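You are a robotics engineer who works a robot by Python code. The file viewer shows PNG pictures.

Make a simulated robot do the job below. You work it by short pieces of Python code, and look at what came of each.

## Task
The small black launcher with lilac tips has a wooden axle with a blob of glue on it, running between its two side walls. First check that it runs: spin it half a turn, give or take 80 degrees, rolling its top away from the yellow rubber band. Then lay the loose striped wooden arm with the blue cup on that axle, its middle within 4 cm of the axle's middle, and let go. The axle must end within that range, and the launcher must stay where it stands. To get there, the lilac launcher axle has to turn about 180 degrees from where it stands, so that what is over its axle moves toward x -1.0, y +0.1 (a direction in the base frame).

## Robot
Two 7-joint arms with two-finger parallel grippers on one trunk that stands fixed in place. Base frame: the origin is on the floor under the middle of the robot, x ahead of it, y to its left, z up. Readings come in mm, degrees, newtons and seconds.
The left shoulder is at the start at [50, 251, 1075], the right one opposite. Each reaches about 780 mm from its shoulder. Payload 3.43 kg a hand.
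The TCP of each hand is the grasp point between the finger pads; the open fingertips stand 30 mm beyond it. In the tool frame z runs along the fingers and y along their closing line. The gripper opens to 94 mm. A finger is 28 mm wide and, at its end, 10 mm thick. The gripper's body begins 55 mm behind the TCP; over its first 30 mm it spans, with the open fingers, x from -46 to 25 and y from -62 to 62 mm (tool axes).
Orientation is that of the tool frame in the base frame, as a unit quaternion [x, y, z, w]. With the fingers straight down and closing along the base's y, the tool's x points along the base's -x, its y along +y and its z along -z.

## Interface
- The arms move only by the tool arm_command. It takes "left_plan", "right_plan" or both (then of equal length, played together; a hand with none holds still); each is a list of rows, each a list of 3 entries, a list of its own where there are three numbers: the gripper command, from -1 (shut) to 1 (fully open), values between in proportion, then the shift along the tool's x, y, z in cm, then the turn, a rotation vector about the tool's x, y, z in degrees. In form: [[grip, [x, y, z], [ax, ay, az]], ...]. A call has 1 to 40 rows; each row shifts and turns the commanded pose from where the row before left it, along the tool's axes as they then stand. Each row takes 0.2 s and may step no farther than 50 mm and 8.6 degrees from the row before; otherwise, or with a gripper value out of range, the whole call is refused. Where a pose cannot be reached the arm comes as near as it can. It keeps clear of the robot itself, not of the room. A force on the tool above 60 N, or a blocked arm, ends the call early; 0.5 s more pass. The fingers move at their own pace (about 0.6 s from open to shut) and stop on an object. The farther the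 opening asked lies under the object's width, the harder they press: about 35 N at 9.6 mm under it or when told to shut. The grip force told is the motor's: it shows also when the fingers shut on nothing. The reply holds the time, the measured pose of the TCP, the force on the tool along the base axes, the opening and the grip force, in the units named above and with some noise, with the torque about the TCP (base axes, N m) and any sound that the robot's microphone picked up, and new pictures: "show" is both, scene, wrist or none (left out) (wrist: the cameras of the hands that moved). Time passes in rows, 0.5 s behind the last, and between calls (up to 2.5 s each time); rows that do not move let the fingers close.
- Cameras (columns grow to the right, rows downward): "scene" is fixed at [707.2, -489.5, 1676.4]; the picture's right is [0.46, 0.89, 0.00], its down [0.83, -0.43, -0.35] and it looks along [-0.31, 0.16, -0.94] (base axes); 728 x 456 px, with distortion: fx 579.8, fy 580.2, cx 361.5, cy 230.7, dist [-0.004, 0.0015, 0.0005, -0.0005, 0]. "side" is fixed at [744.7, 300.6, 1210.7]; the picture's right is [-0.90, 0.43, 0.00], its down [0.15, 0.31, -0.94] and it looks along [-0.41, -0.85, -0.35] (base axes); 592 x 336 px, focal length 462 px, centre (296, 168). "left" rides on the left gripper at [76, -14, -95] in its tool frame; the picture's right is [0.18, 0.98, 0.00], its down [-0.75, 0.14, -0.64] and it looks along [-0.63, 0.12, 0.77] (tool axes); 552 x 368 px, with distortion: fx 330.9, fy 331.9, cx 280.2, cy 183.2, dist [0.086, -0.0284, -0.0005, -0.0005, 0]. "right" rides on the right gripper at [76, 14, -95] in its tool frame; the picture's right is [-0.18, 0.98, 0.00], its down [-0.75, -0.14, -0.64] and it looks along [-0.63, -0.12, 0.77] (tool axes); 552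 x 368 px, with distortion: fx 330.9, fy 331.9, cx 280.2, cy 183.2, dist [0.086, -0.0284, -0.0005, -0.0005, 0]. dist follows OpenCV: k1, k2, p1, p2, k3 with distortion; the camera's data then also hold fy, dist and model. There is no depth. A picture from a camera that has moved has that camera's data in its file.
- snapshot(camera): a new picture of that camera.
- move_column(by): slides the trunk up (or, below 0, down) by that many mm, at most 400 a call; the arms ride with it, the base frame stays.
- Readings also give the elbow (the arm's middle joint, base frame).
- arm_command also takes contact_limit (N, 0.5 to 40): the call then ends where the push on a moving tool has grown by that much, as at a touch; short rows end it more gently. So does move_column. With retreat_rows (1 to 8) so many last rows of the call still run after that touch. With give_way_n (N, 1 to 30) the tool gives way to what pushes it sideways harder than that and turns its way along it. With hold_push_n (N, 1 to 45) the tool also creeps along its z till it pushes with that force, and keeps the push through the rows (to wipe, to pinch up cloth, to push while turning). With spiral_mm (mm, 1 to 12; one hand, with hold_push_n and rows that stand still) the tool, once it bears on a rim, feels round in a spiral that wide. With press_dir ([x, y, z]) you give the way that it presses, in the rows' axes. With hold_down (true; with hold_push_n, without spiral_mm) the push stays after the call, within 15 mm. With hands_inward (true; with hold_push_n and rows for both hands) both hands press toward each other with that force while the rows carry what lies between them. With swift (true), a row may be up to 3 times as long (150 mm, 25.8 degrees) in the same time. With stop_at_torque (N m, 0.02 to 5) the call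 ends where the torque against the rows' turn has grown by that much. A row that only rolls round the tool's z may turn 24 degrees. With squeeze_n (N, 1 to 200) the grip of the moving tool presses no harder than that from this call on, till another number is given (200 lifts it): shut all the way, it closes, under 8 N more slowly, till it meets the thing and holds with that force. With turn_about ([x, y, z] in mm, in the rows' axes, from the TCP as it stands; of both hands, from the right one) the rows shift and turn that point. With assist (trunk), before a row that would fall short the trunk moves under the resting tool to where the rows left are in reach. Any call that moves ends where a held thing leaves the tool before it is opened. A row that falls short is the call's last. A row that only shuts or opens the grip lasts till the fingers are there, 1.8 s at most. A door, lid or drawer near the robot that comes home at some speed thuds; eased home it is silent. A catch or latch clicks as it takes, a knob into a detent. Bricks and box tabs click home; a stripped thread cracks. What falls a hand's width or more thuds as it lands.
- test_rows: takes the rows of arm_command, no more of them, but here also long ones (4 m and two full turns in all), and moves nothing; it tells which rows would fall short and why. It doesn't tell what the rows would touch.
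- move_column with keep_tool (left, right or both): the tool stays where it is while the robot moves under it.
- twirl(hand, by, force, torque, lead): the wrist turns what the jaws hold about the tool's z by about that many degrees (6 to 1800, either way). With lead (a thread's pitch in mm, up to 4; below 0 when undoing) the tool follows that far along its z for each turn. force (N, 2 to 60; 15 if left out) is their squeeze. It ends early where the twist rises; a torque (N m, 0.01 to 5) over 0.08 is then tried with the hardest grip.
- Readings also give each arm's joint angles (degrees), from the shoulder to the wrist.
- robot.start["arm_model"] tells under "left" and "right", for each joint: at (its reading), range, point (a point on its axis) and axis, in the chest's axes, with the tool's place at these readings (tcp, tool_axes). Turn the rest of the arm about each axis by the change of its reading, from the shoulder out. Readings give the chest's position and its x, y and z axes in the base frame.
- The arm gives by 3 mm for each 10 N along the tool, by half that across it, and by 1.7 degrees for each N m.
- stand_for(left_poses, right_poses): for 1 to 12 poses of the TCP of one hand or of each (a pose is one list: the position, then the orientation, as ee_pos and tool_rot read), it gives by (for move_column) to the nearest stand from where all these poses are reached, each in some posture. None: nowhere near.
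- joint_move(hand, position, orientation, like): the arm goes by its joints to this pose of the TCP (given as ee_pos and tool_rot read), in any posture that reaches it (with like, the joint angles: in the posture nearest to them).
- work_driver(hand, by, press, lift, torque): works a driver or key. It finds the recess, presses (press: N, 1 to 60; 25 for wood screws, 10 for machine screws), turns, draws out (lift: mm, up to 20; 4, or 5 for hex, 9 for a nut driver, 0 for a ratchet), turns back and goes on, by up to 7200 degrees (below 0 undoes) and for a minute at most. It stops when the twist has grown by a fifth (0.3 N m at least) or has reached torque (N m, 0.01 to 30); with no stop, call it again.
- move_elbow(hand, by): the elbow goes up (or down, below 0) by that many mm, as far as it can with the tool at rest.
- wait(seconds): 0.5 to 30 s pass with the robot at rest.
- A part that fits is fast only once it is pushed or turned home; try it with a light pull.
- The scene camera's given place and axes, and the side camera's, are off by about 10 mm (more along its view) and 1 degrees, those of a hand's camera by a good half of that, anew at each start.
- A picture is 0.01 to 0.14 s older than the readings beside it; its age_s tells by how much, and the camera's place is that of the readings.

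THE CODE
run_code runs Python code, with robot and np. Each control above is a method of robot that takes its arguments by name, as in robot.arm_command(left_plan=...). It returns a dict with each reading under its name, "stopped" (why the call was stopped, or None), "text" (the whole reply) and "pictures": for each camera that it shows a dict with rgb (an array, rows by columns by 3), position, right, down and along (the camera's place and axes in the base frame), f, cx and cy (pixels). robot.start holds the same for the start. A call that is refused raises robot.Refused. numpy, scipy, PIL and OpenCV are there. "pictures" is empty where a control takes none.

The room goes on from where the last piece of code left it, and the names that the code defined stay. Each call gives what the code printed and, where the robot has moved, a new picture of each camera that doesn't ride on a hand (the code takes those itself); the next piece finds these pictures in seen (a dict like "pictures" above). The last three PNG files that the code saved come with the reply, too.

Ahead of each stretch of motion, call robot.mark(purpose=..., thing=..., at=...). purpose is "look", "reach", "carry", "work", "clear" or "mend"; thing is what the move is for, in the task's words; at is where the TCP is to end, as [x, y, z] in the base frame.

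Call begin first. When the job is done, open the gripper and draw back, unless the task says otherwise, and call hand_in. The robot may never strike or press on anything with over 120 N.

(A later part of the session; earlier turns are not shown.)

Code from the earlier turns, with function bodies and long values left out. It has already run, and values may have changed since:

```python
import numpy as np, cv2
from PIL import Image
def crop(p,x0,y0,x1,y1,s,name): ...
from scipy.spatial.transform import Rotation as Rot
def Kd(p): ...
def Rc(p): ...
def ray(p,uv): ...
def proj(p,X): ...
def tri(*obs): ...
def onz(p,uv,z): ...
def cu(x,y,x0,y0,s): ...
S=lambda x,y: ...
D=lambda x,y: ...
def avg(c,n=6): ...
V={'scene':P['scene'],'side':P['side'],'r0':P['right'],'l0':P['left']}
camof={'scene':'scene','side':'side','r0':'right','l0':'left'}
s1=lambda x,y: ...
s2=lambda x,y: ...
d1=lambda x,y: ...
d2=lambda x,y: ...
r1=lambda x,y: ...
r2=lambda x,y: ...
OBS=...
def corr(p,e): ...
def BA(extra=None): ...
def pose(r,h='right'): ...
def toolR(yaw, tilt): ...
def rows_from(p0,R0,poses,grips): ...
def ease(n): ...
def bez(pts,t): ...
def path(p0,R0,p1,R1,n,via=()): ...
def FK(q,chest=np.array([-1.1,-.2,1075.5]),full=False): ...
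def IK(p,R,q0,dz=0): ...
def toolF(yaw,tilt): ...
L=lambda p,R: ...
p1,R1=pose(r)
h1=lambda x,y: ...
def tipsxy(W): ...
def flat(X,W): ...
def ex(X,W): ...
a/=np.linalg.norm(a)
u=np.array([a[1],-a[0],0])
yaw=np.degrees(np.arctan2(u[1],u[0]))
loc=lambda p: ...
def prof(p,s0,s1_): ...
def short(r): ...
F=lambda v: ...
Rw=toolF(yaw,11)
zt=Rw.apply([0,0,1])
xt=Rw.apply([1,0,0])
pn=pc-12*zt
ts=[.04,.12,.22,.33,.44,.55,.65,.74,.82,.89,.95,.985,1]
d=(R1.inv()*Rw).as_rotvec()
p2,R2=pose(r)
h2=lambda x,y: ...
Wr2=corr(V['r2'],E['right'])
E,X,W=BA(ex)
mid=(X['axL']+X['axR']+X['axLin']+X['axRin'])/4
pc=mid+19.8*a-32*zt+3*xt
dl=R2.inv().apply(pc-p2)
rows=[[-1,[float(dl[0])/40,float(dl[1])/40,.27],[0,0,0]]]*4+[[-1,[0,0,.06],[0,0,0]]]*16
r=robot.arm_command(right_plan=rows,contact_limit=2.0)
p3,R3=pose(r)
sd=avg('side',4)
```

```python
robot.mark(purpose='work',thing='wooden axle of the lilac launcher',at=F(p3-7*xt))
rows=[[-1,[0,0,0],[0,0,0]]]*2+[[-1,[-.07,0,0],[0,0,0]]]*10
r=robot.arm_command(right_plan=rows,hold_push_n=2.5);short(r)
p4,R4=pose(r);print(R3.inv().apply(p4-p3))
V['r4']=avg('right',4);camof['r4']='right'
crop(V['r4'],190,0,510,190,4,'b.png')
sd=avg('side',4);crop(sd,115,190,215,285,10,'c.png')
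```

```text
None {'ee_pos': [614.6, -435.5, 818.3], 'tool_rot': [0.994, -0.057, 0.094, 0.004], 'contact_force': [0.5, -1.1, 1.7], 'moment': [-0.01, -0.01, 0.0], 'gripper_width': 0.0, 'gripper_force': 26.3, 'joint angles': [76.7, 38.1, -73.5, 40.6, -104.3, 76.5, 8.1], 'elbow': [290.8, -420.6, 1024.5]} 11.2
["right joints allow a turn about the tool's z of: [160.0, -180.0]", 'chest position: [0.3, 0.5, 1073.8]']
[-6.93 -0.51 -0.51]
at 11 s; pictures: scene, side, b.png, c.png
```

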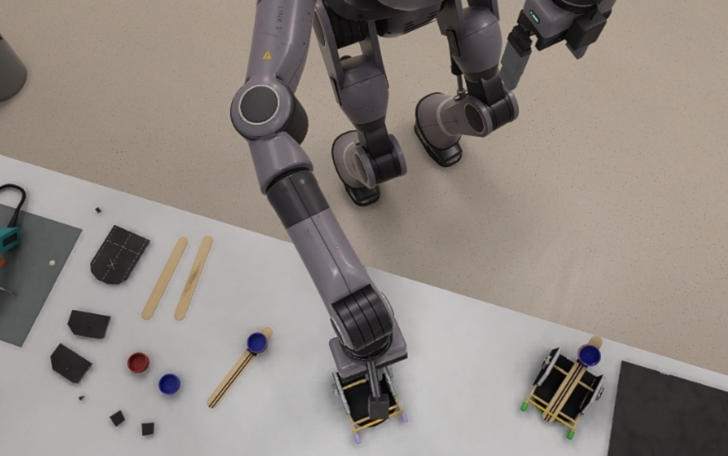

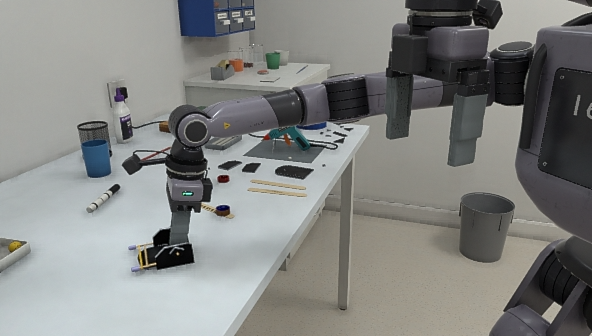

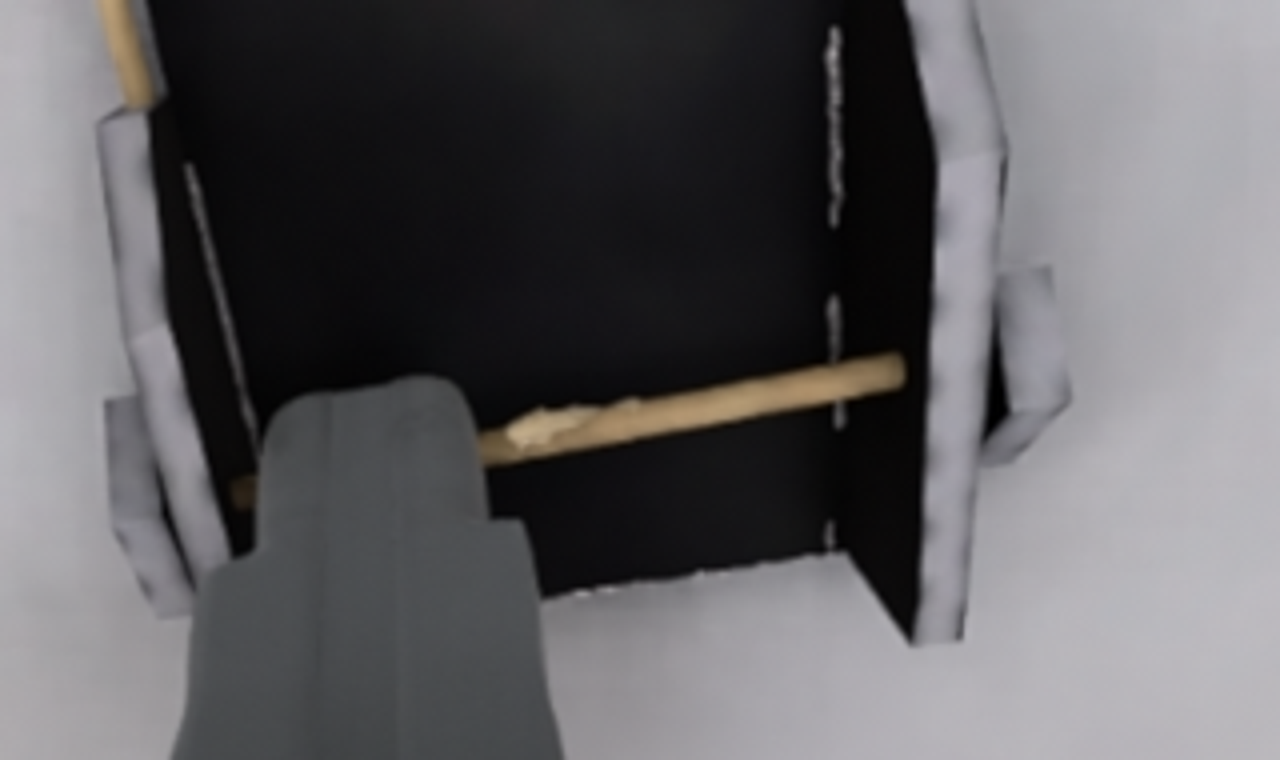

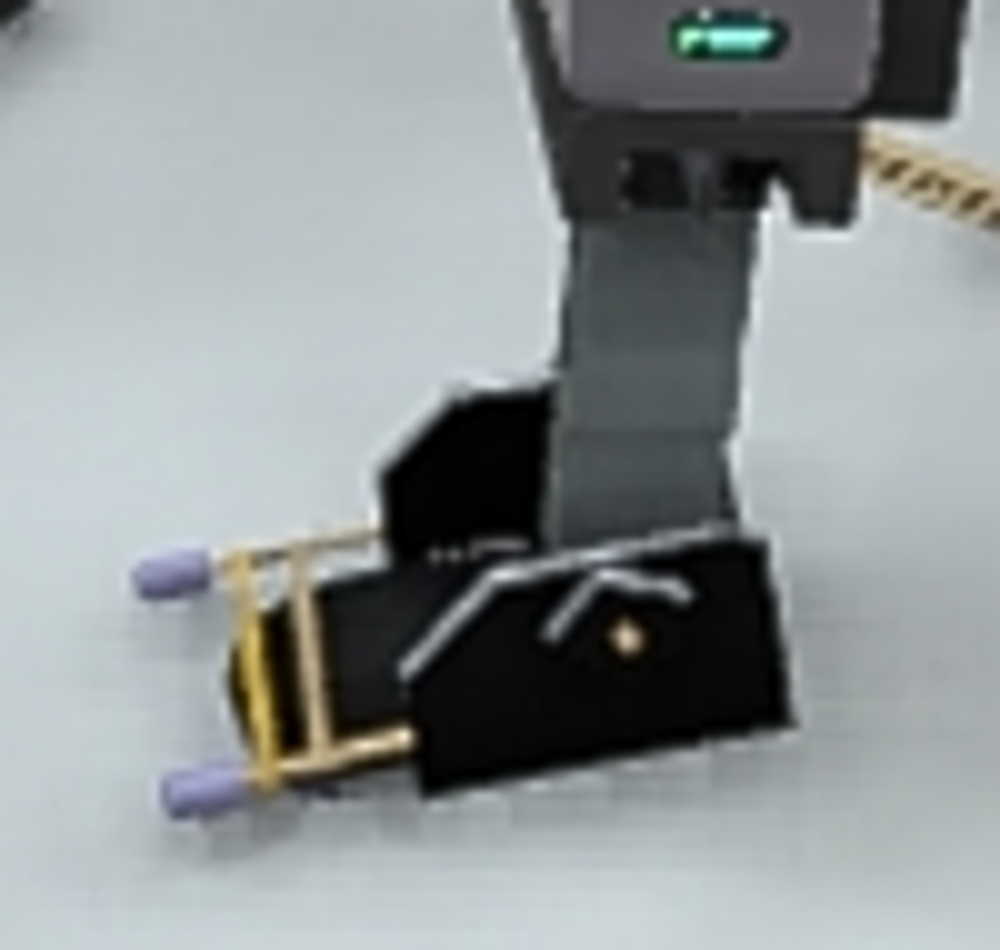

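```python
h3=lambda x,y:('r3',cu(x,y,190,0,4));h4=lambda x,y:('r4',cu(x,y,190,0,4))
OBS['axRin']+=[h3(896,437),h4(906,369)];OBS['axR'].append(h3(1043,412))
def ex2(X,W):
    m=(X['axLin']+X['axRin'])/2
    return ex(X,W)+[(R4.inv().apply(m-p4)[2]-31.8)/.7]
E,X,W=BA(ex2)
mid=(X['axL']+X['axR']+X['axLin']+X['axRin'])/4;print(mid)
def warp(p,c,e1,e2,w,h,s):
    xs=np.arange(-w,w,1/s);ys=np.arange(-h,h,1/s);gx,gy=np.meshgrid(xs,ys)
    uv=proj(p,c+gx.reshape(-1,1)*e1+gy.reshape(-1,1)*e2).reshape(*gx.shape,2).astype(np.float32)
    return cv2.remap(p['rgb'].astype(np.float32),uv[...,0],uv[...,1],cv2.INTER_CUBIC)
gam=lambda im,g=.5:(np.clip(im/255,0,1)**g*255).astype(np.uint8)
sd4=corr(avg('side',12),E['side'])
Image.fromarray(gam(np.hstack([warp(p,mid+45*a,-u,np.array([0,0,-1.]),20,20,14) for p in (W['side'],sd4)]),.45)).save('a.png')
def axview(p,w=14,h=6,s=24):
    v=mid-p['position'];n=np.cross(a,v);n/=np.linalg.norm(n)
    if n@u>0:n=-n
    print('view angle',np.degrees(np.arctan2(v@u,-v[2])))
    return warp(p,mid,-a,n,w,h,s)
Image.fromarray(gam(np.vstack([np.hstack([axview(W[k]) for k in ks]) for ks in [('r0','scene'),('r1','r2'),('r3','r4')]]),.8)).save('b.png')
Image.fromarray(gam(np.vstack([axview(W[k],56,16,11) for k in ('r2','r3','r4')]),.8)).save('c.png')
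ts,v=prof(W['r4'],-28,-12);print(v[::5].round())
```

```text
scene [-4.77  1.16 -3.5   0.13  0.48  0.27]
side [-1.82 -2.13  0.82  1.22 -0.58 -0.46]
right [-0.76  3.19  7.43 -0.23  0.32 -0.13]
left [ 0. -0.  0. -0.  0.  0.]
tipR [ 690.46 -499.89  767.54] [1.3  1.17 1.51] [0.1, 0.1, 0.1]
tipL [ 695.82 -423.8   767.99] [1.29 1.1  1.49] [0.1, 0.3, 0.3]
axL [ 627.62 -408.53  786.98] [0.89 0.58 0.82] [0.9, 0.4, 0.2, 0.7, 1.0]
axRin [ 617.07 -489.53  787.08] [0.9  0.68 0.79] [0.6, 0.4, 0.5, 0.4, 3.1, 1.2, 4.0]
sq1 [ 532.17 -775.51  756.81] [1.7  1.96 2.13] [0.3, 0.3, 0.2]
sq2 [ 497.16 -810.61  757.04] [1.79 2.2  2.2 ] [0.5, 0.3, 0.5]
blue [ 486.44 -721.87  760.97] [1.48 1.72 1.98] [0.1, 0.2, 0.1]
stickend [ 398.28 -675.41  756.34] [1.31 1.65 1.89] [0.3, 0.7, 0.3]
stickend2 [ 286.15 -575.92  756.62] [1.04 1.46 1.94] [0.1, 0.3, 0.0]
bit [ 442.48 -851.11  756.2 ] [2.15 2.63 3.15] [0.1, 0.2]
glue [ 210.32 -827.96  756.6 ] [2.71 3.09 3.5 ] [0.0, 0.1]
matc [ 175.07 -763.93  756.4 ] [2.36 2.66 2.01] [0.2, 0.4]
armtip [ 546.77 -679.87  756.5 ] [1.52 1.64 1.89] [0.2, 0.3]
armback [ 477.34 -548.1   756.48] [1.18 1.37 1.86] [0.1, 0.1]
cup [ 491.8  -575.3   770.72] [1.27 1.39 2.08] [0.0, 0.1]
axR [ 615.49 -503.38  787.06] [0.95 0.73 0.79] [0.5, 0.9, 1.7, 1.3]
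axLin [ 625.54 -421.85  787.09] [0.86 0.65 0.81] [0.3, 0.1]
barR [ 668.27 -497.22  767.42] [1.29 1.27 1.8 ] [0.1, 0.1]
barL [ 676.02 -423.77  768.27] [1.28 1.25 1.71] [0.2, 0.2]
bandR [ 678.69 -499.38  767.37] [1.31 1.28 1.8 ] [0.1, 0.1]
bandL [ 685.97 -422.88  768.26] [1.28 1.25 1.71] [0.0, 0.0]
[ 621.43 -455.82  787.05]
view angle 45.21704798695482
view angle -5.73836855835571
view angle -4.666908657208062
view angle -17.37186919561894
view angle -19.33036359260951
view angle -16.254916743219933
view angle -17.37186919561894
view angle -19.33036359260951
view angle -16.254916743219933
[ 22.  22.  21.  21.  20.  19.  18.  18.  17.  16.  16.  16.  15.  15.
  14.  14.  14.  14.  14.  20.  39.  68. 100. 124. 140. 151. 159. 166.
 171. 173. 172. 170. 164. 151. 123.  86.  50.  28.  20.  20.  20.]
at 11 s; pictures: a.png, b.png, c.png
```

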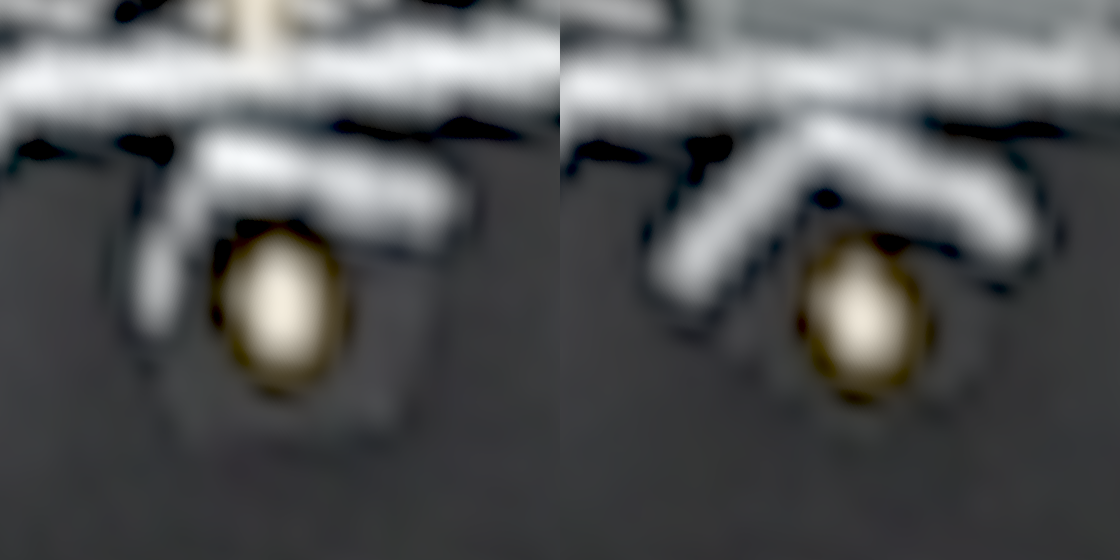

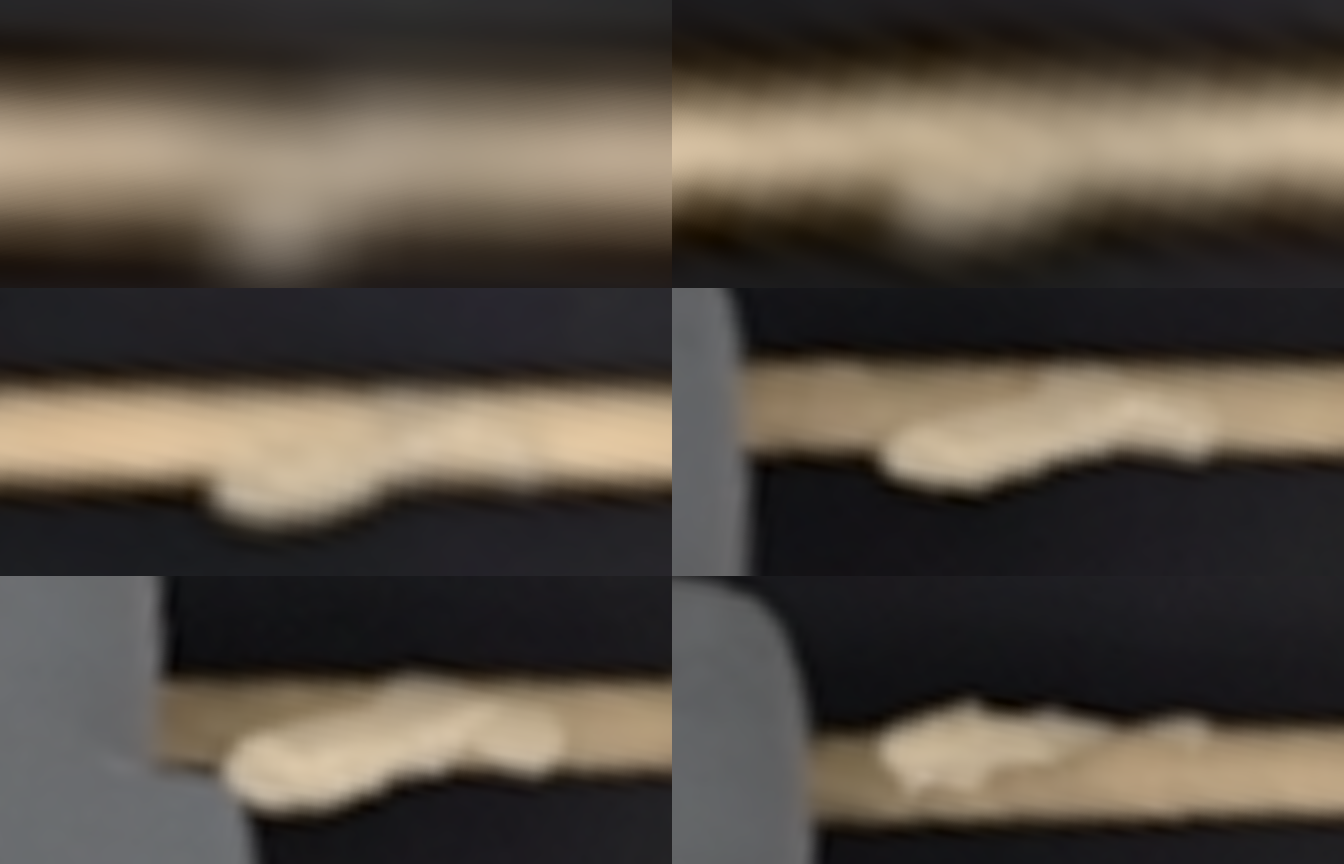

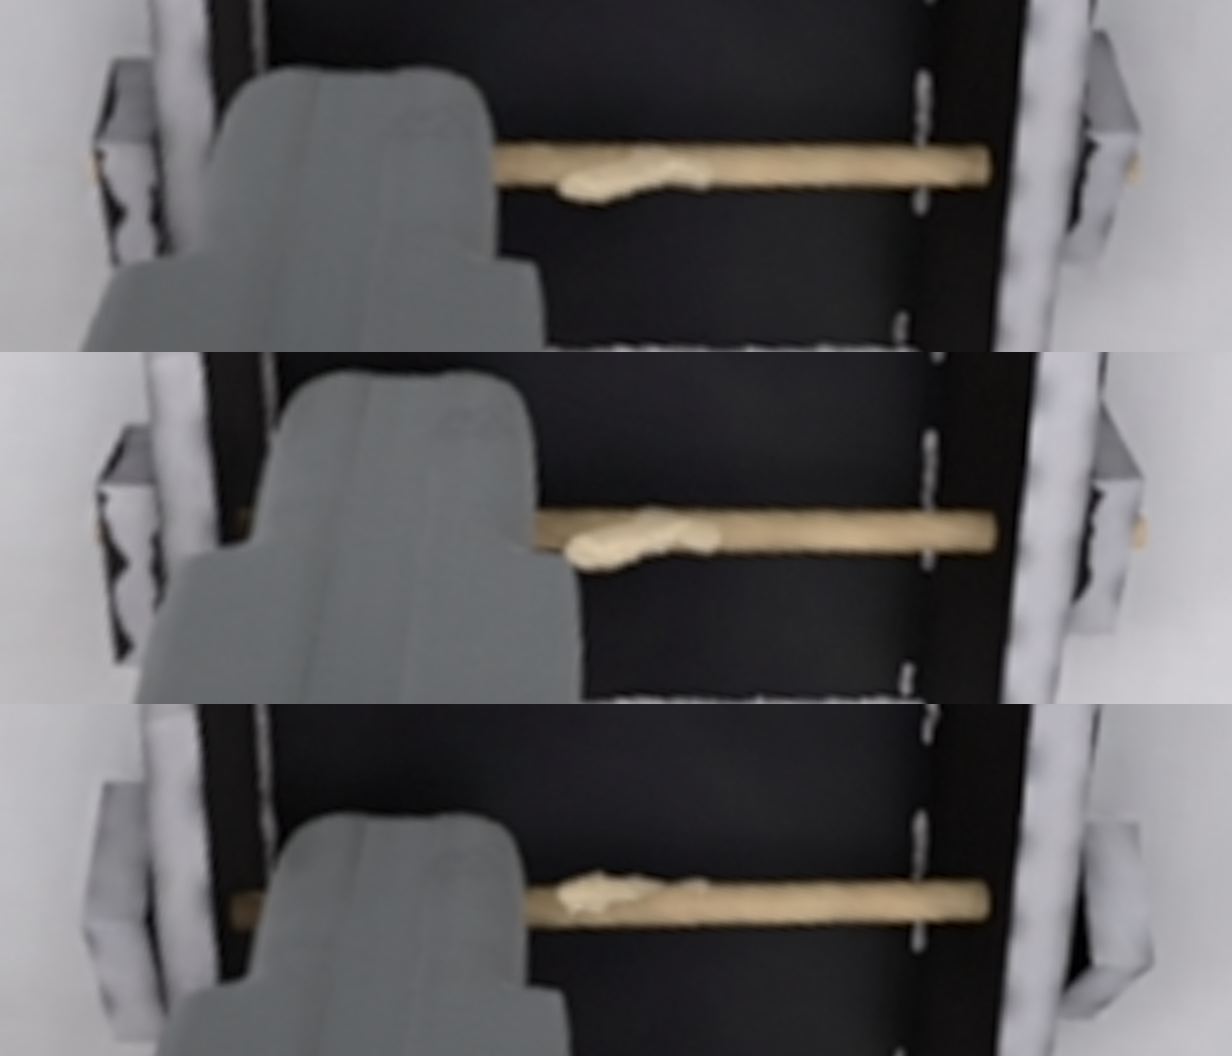

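```python
ztab=755.0
hd=X['armtip']-X['armback'];hd[2]=0;print(np.linalg.norm(hd));hd/=np.linalg.norm(hd);ayaw=np.degrees(np.arctan2(hd[1],hd[0]))
def grasp(cup,ayaw,ztab):
    R=toolF(ayaw,28);h=np.array([np.cos(np.radians(ayaw)),np.sin(np.radians(ayaw)),0])
    corner=np.array([cup[0],cup[1],ztab+2.5])-6*h
    return corner-R.apply([-14,0,30]),R
pg,Rg=grasp(X['cup'],ayaw,ztab);zg=Rg.apply([0,0,1]);ppre=pg-35*zg
G=lambda w:2*w/94-1
z4=R4.apply([0,0,1]);x4=R4.apply([1,0,0])
lift=[(p4+.3*x4,R4),(p4+.55*x4,R4)]+[(p4+.55*x4-d*z4,R4) for d in (1,4,11,22,34)]
ps=lift[-1][0];dR=(R4.inv()*Rg).as_rotvec()
n=16;tt=np.arange(1,n+1)/n;tp=0.45*(1-(1-tt)**2)+0.55*ease(n)
sw=[(bez([ps,ps-45*z4,ppre-80*zg,ppre],t),R4*Rot.from_rotvec(dR*e)) for t,e in zip(tp,ease(n))]
for p,R in sw: print(loc(p+R.apply([0,0,30])))
rows=rows_from(p4,R4,lift+sw,[-1]*9+[G(52)]*14)
print(pg,ppre,robot.test_rows(right_plan=rows)['text'],max(np.linalg.norm(x[2]) for x in rows))
```

```text
148.9421546395132
[-12.1   18.12  42.81]
[-17.65  14.12  50.02]
[-26.25   7.05  56.3 ]
[-37.63  -3.02  61.1 ]
[-51.11 -15.69  64.  ]
[-65.7  -30.29  64.71]
[-80.25 -45.95  63.11]
[-93.63 -61.74  59.27]
[-104.88  -76.77   53.42]
[-113.37  -90.28   46.  ]
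[-118.88 -101.74   37.59]
[-121.62 -110.89   28.92]
[-122.2  -117.7    20.79]
[-121.52 -122.32   14.07]
[-120.56 -124.98    9.55]
[-120.12 -125.86    7.92]
[ 488.2  -568.47  790.56] [ 480.54 -553.93  821.46] every row is in reach 5.416909937825026
at 11 s; pictures: scene, side
```

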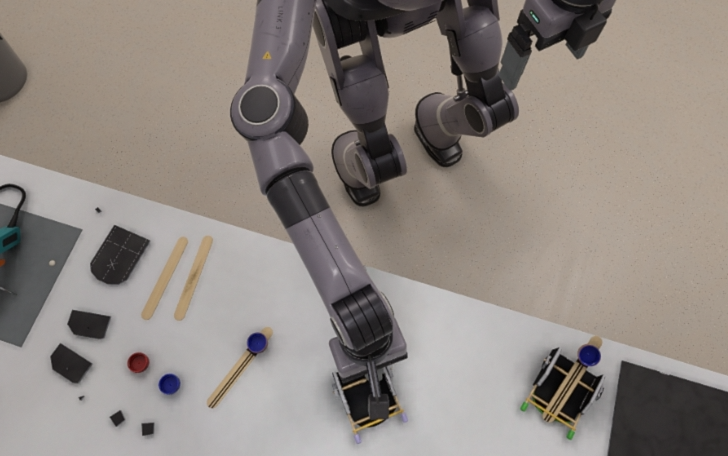

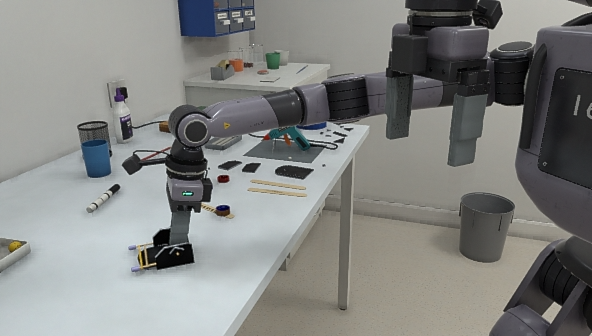

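```python
robot.mark(purpose='clear',thing='wooden axle of the lilac launcher',at=F(ps))
r=robot.arm_command(right_plan=rows[:7]);short(r)
V['r5']=avg('right',4);camof['r5']='right';W['r5']=corr(V['r5'],E['right'])
sd5=corr(avg('side',12),E['side'])
washer=lambda ps_:gam(np.hstack([warp(p,mid+45*a,-u,np.array([0,0,-1.]),20,20,11) for p in ps_]),.45)
Image.fromarray(washer((W['side'],sd4,sd5))).save('a.png')
Image.fromarray(gam(np.vstack([axview(W[k],56,16,11) for k in ('r2','r4','r5')]),.8)).save('c.png')
```

```text
None {'ee_pos': [607.7, -437.2, 852.9], 'tool_rot': [0.994, -0.058, 0.095, 0.003], 'contact_force': [0.0, 0.8, -0.2], 'moment': [0.04, 0.03, -0.01], 'gripper_width': 0.0, 'gripper_force': 26.6, 'joint angles': [79.3, 41.3, -73.3, 46.6, -104.3, 80.6, 10.9], 'elbow': [281.9, -433.5, 1032.3]} 13.0
["right joints allow a turn about the tool's z of: [160.0, -180.0]", 'chest position: [0.4, 0.5, 1073.8]']
view angle -17.37186919561894
view angle -16.254916743219933
view angle -11.628373672933217
at 13 s; pictures: scene, side, a.png, c.png
```

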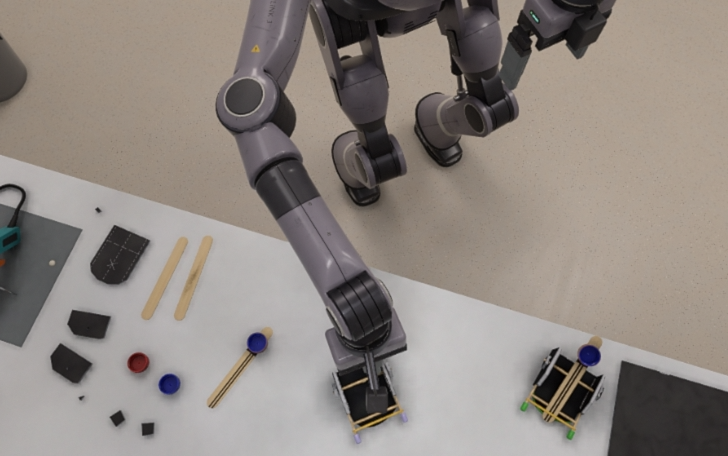

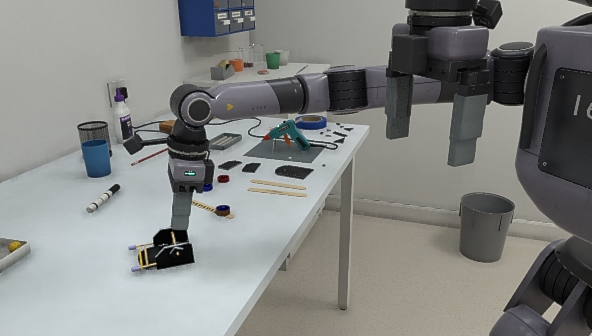

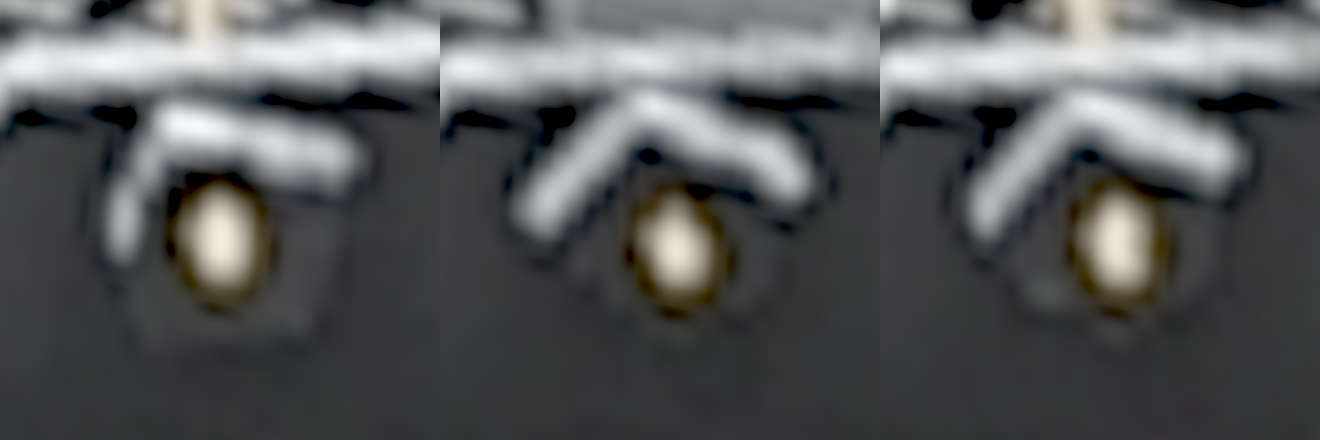

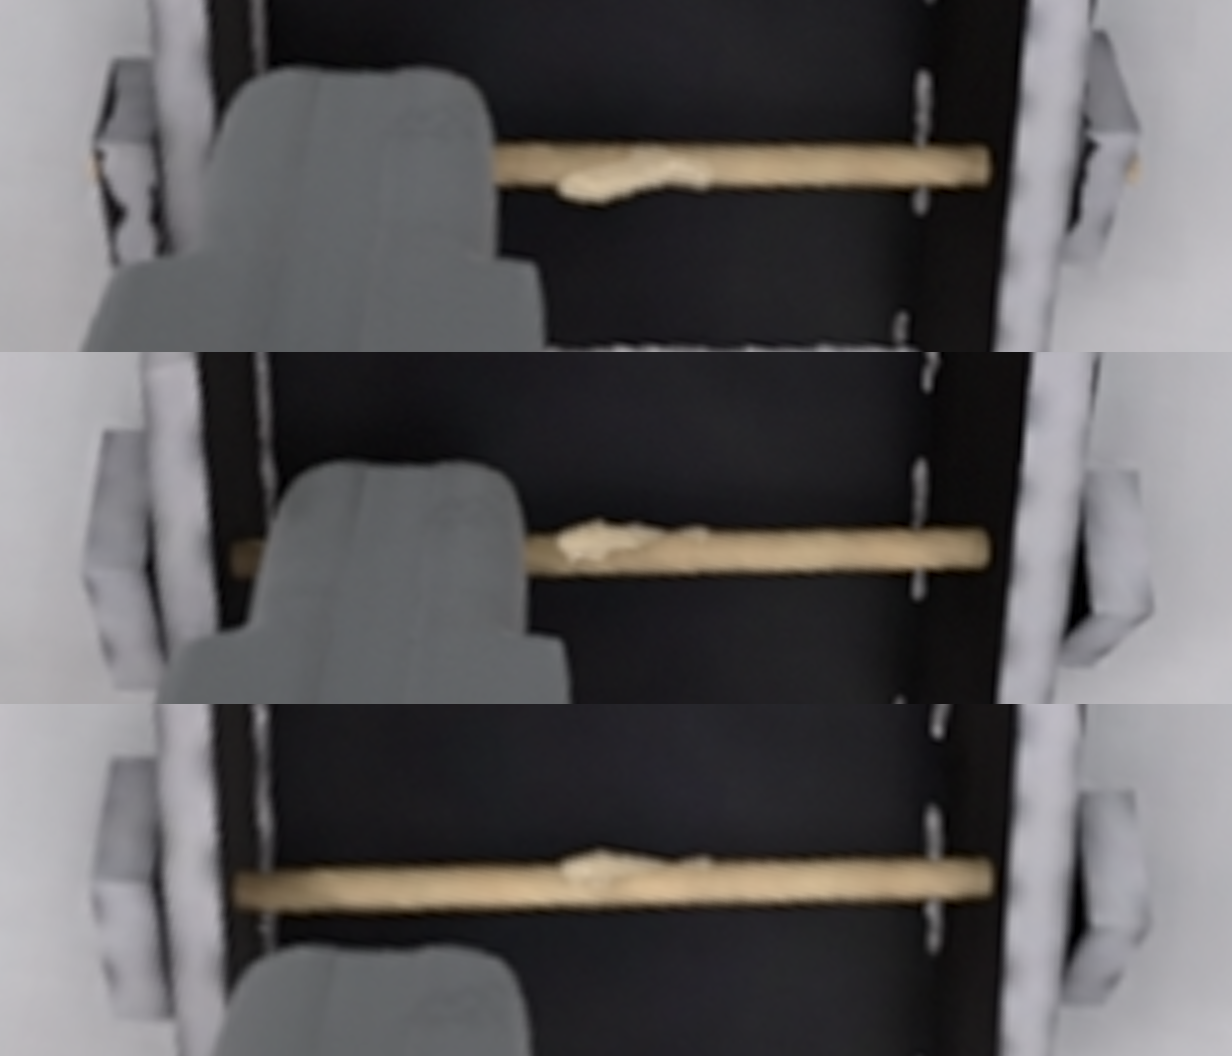

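```python
p5,R5=pose(r)
rows=rows_from(p5,R5,sw,[-1]*2+[G(52)]*14)
robot.mark(purpose='reach',thing='loose striped wooden arm with the blue cup',at=F(pg))
r=robot.arm_command(right_plan=rows);short(r);p6,R6=pose(r)
V['r6']=avg('right',4);camof['r6']='right';W['r6']=corr(V['r6'],E['right'])
crop(V['r6'],0,0,552,368,2,'a.png');crop(V['r6'],220,0,380,170,6,'b.png')
print((proj(W['r6'],[X['cup'],X['armback']])+.5-[220,0])*6)
crop(V['r5'],0,0,552,368,2,'c.png')
```

```text
None {'ee_pos': [479.5, -551.4, 820.3], 'tool_rot': [0.829, -0.503, 0.209, 0.127], 'contact_force': [0.4, -0.5, 0.8], 'moment': [-0.01, 0.01, 0.02], 'gripper_width': 52.5, 'gripper_force': 0.0, 'joint angles': [66.3, 70.7, -75.5, 85.8, -125.4, 76.6, 82.7], 'elbow': [156.5, -527.6, 1030.7]} 16.6
["right joints allow a turn about the tool's z of: [90.0, -260.0]", 'chest position: [0.5, 0.5, 1073.8]']
[[409.93 586.02]
 [479.04 943.82]]
at 17 s; pictures: scene, side, a.png, b.png, c.png
```

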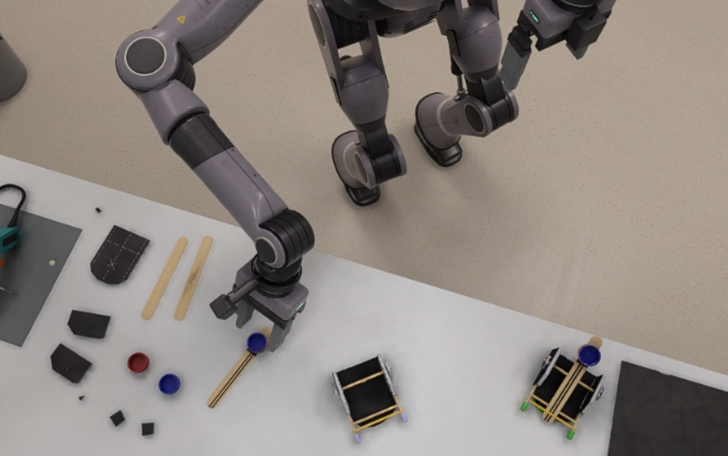

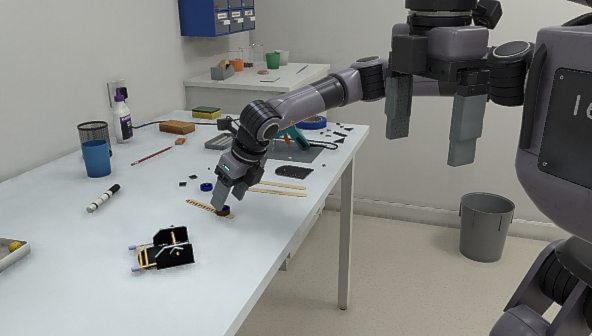

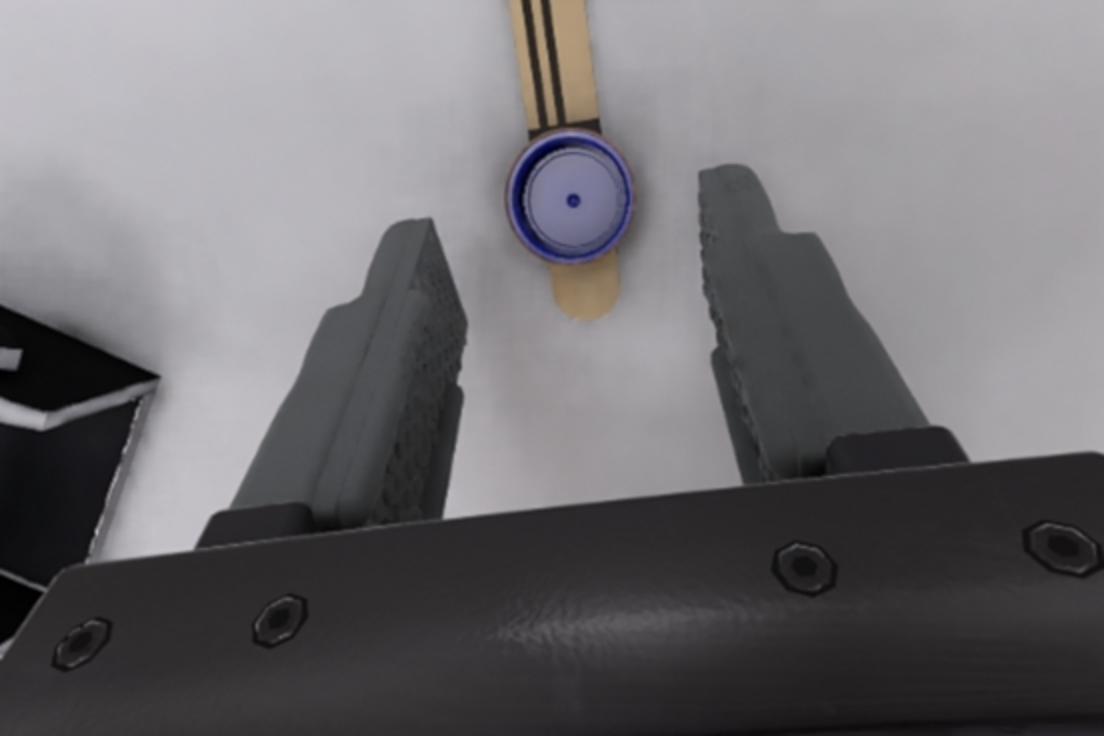

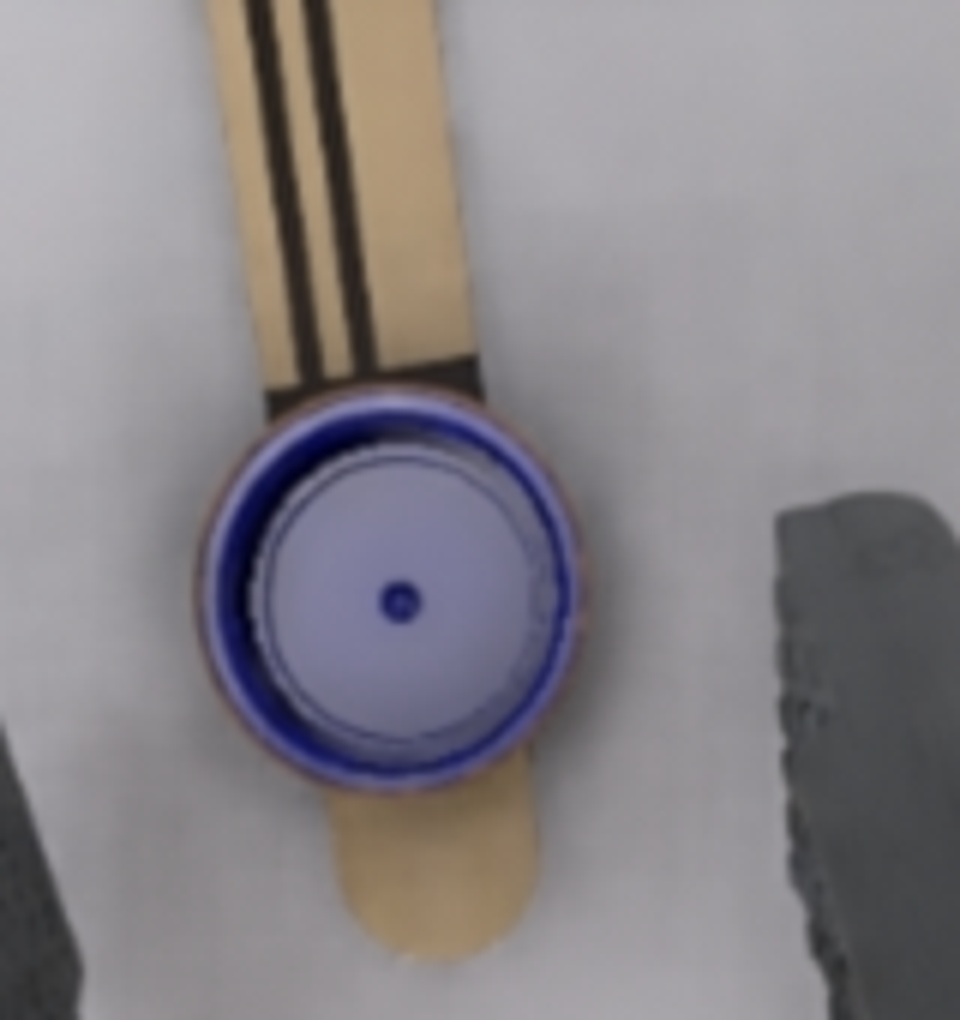

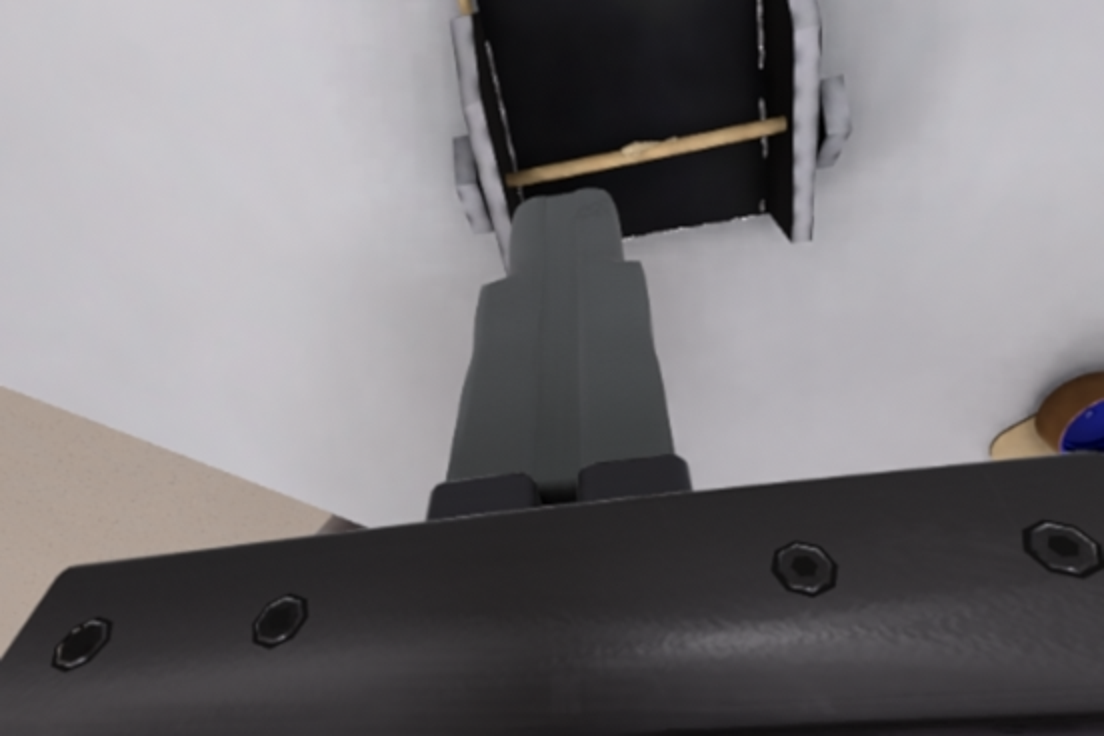

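```python
h6=lambda x,y:cu(x,y,220,0,6)
cupc=onz(W['r6'],h6(392,590),770.7);print(cupc,X['cup'])
print('dia',np.linalg.norm(onz(W['r6'],h6(194,600),770.7)-onz(W['r6'],h6(590,585),770.7)))
print(tri((W['r6'],h6(392,590)),(W['side'],d2(424,462)[1])),tri((W['r6'],h6(447,963)),(W['side'],d2(510,540)[1])),tri((W['r6'],h6(400,602)),(W['r5'],cu(1091,412,0,0,2))))
e=[onz(W['r6'],h6(*xy),756.7) for xy in [(207,0),(335,850),(436,0),(540,830),(447,963)]]
for i in (0,2):
    d=e[i]-e[i+1];print(np.degrees(np.arctan2(d[1],d[0])))
print('width',np.linalg.norm(e[1]-e[3]),'back',e[4],(cupc-e[4])@hd, 'lat',np.cross(hd,cupc-(e[1]+e[3])/2)[2])
print(V['r6']['position']-R6.apply([76,14,-95]),p6,ppre)
sc=corr(avg('scene',10),E['scene']);sd6=corr(avg('side',12),E['side'])
Image.fromarray(gam(warp(sc,mid+[0,0,-19]+25*u,-u,a,65,55,9),.8)).save('a.png')
Image.fromarray(gam(warp(sd6,mid+37*a+50*u,-u,np.array([0,0,-1.]),45,40,12),.8)).save('b.png')
Image.fromarray(washer((W['side'],sd5,sd6))).save('c.png')
```

```text
[ 493.07 -574.58  770.7 ] [ 491.8  -575.3   770.72]
dia 31.7284118563745
(array([ 492.5 , -574.4 ,  771.33]), array([0.55, 0.55])) (array([ 478.96, -545.58,  757.91]), array([0.58, 0.58])) (array([ 492.92, -573.98,  761.41]), array([0.03, 0.03]))
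-63.597915518885614
-63.60184663762476
width 18.35621971368186 back [ 479.53 -545.57  756.7 ] 31.98115970939319 lat -0.6438008084589342
[ 481.19 -551.17  821.52] [ 479.5 -551.4  820.3] [ 480.54 -553.93  821.46]
at 17 s; pictures: a.png, b.png, c.png
```

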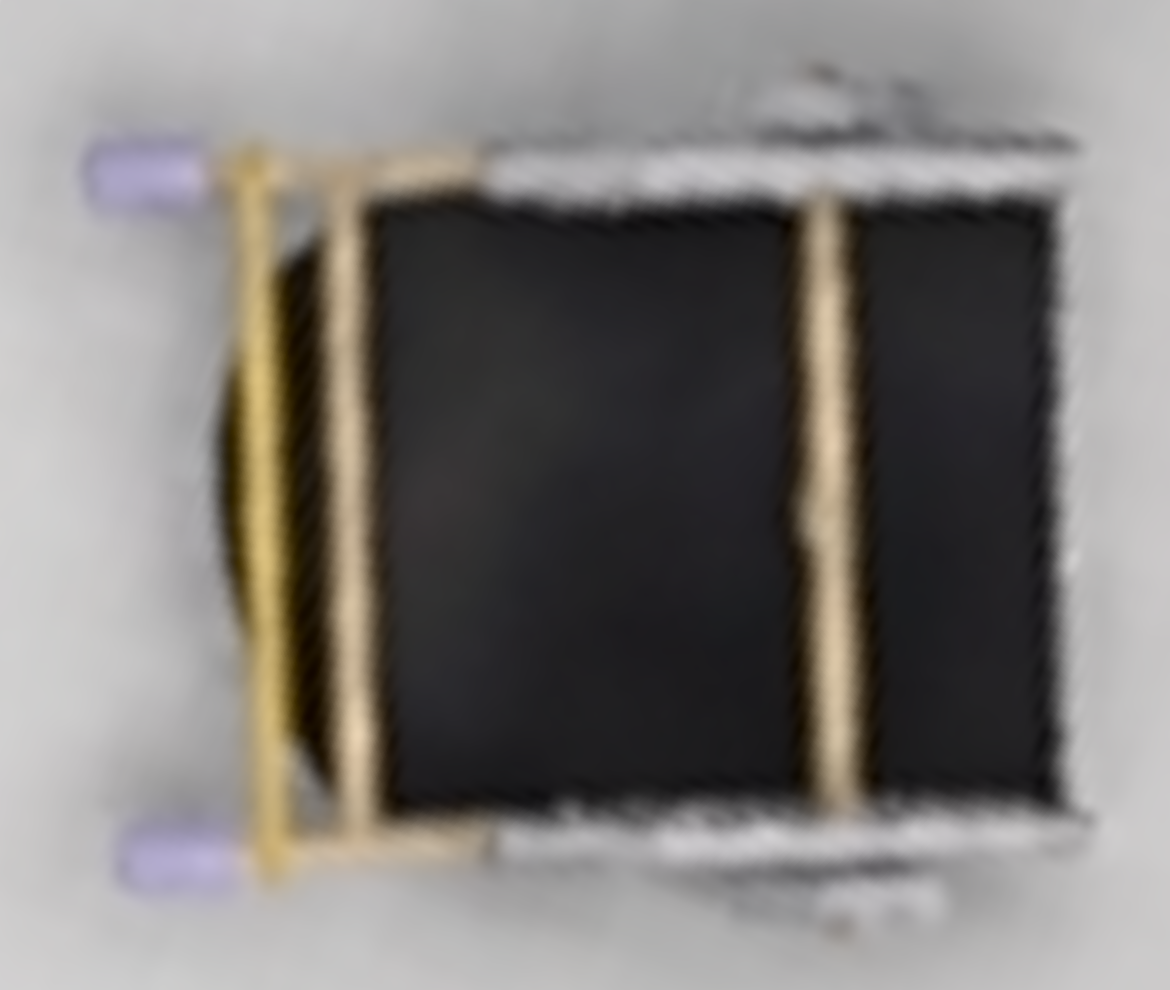

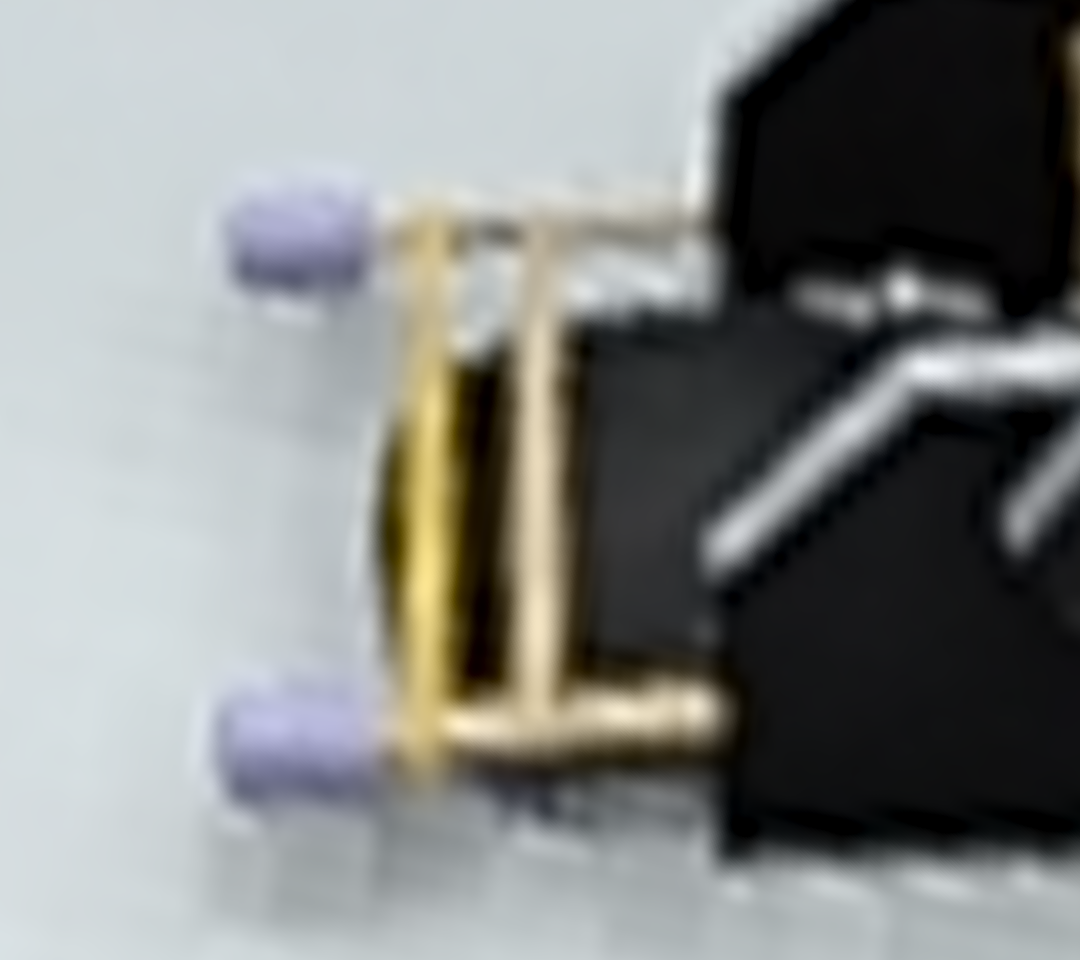

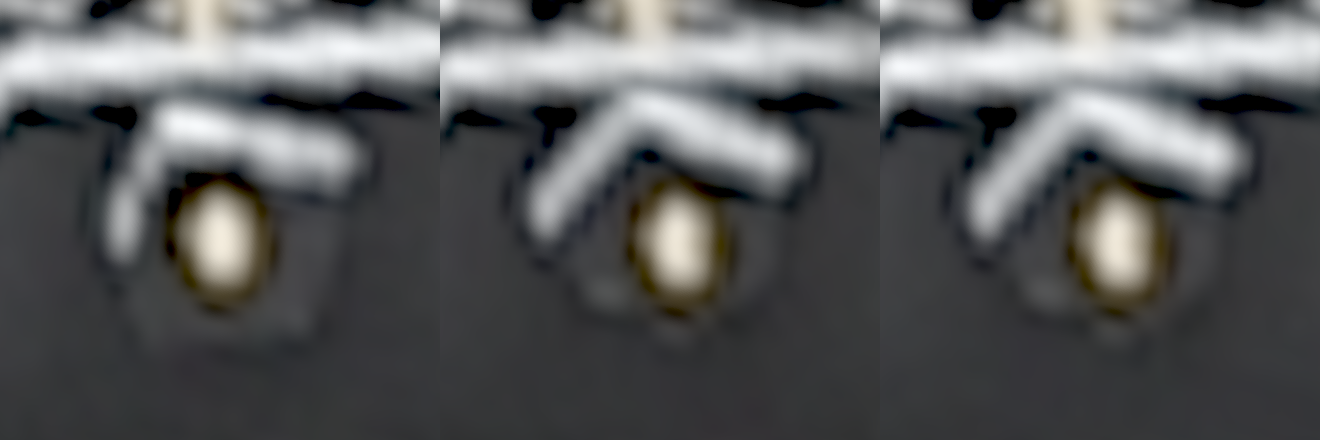

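```python
ztab=755.4;cupc=np.array([492.8,-574.4,771.]);ayaw=-63.2
hd=np.array([np.cos(np.radians(ayaw)),np.sin(np.radians(ayaw)),0])
pg,Rg=grasp(cupc,ayaw,ztab+.5)
robot.mark(purpose='reach',thing='loose striped wooden arm with the blue cup',at=F(pg))
rows=rows_from(p6,R6,path(p6,R6,pg,Rg,7),[G(52)]*3+[G(44)]*4)
r=robot.arm_command(right_plan=rows,contact_limit=4);short(r);print(pg)
p7,R7=pose(r);print('cup in tool',R7.inv().apply(cupc-p7))
if r['stopped'] is None:
    r=robot.arm_command(right_plan=[[-1,[0,0,0],[0,0,0]]],squeeze_n=10);short(r)
p7,R7=pose(r)
V['r7']=avg('right',4);camof['r7']='right';W['r7']=corr(V['r7'],E['right'])
crop(V['r7'],0,0,552,368,2,'a.png')
sd=avg('side',6);crop(sd,170,165,260,230,10,'b.png')
```

```text
stopped in row 7 (right hand): the force on the tool changed by as much as was asked; the commanded pose now lies on the row's line, as far along as the tool got {'ee_pos': [489.6, -566.6, 793.5], 'tool_rot': [0.827, -0.507, 0.207, 0.127], 'contact_force': [0.4, -0.3, 0.5], 'moment': [0.02, -0.01, -0.03], 'gripper_width': 44.2, 'gripper_force': 0.0, 'joint angles': [64.1, 67.9, -76.0, 78.9, -125.9, 72.0, 81.2], 'elbow': [167.6, -521.8, 1019.1]} 19.0
["right joints allow a turn about the tool's z of: [90.0, -260.0]", 'chest position: [0.5, 0.5, 1073.8]', "stopped in row 7 (right hand): the force on the tool changed by as much as was asked; the commanded pose now lies on the row's line, as far along as the tool got"]
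[ 489.32 -567.51  791.46]
cup in tool [-3.19  0.68 23.81]
at 19 s; pictures: scene, side, a.png, b.png
```

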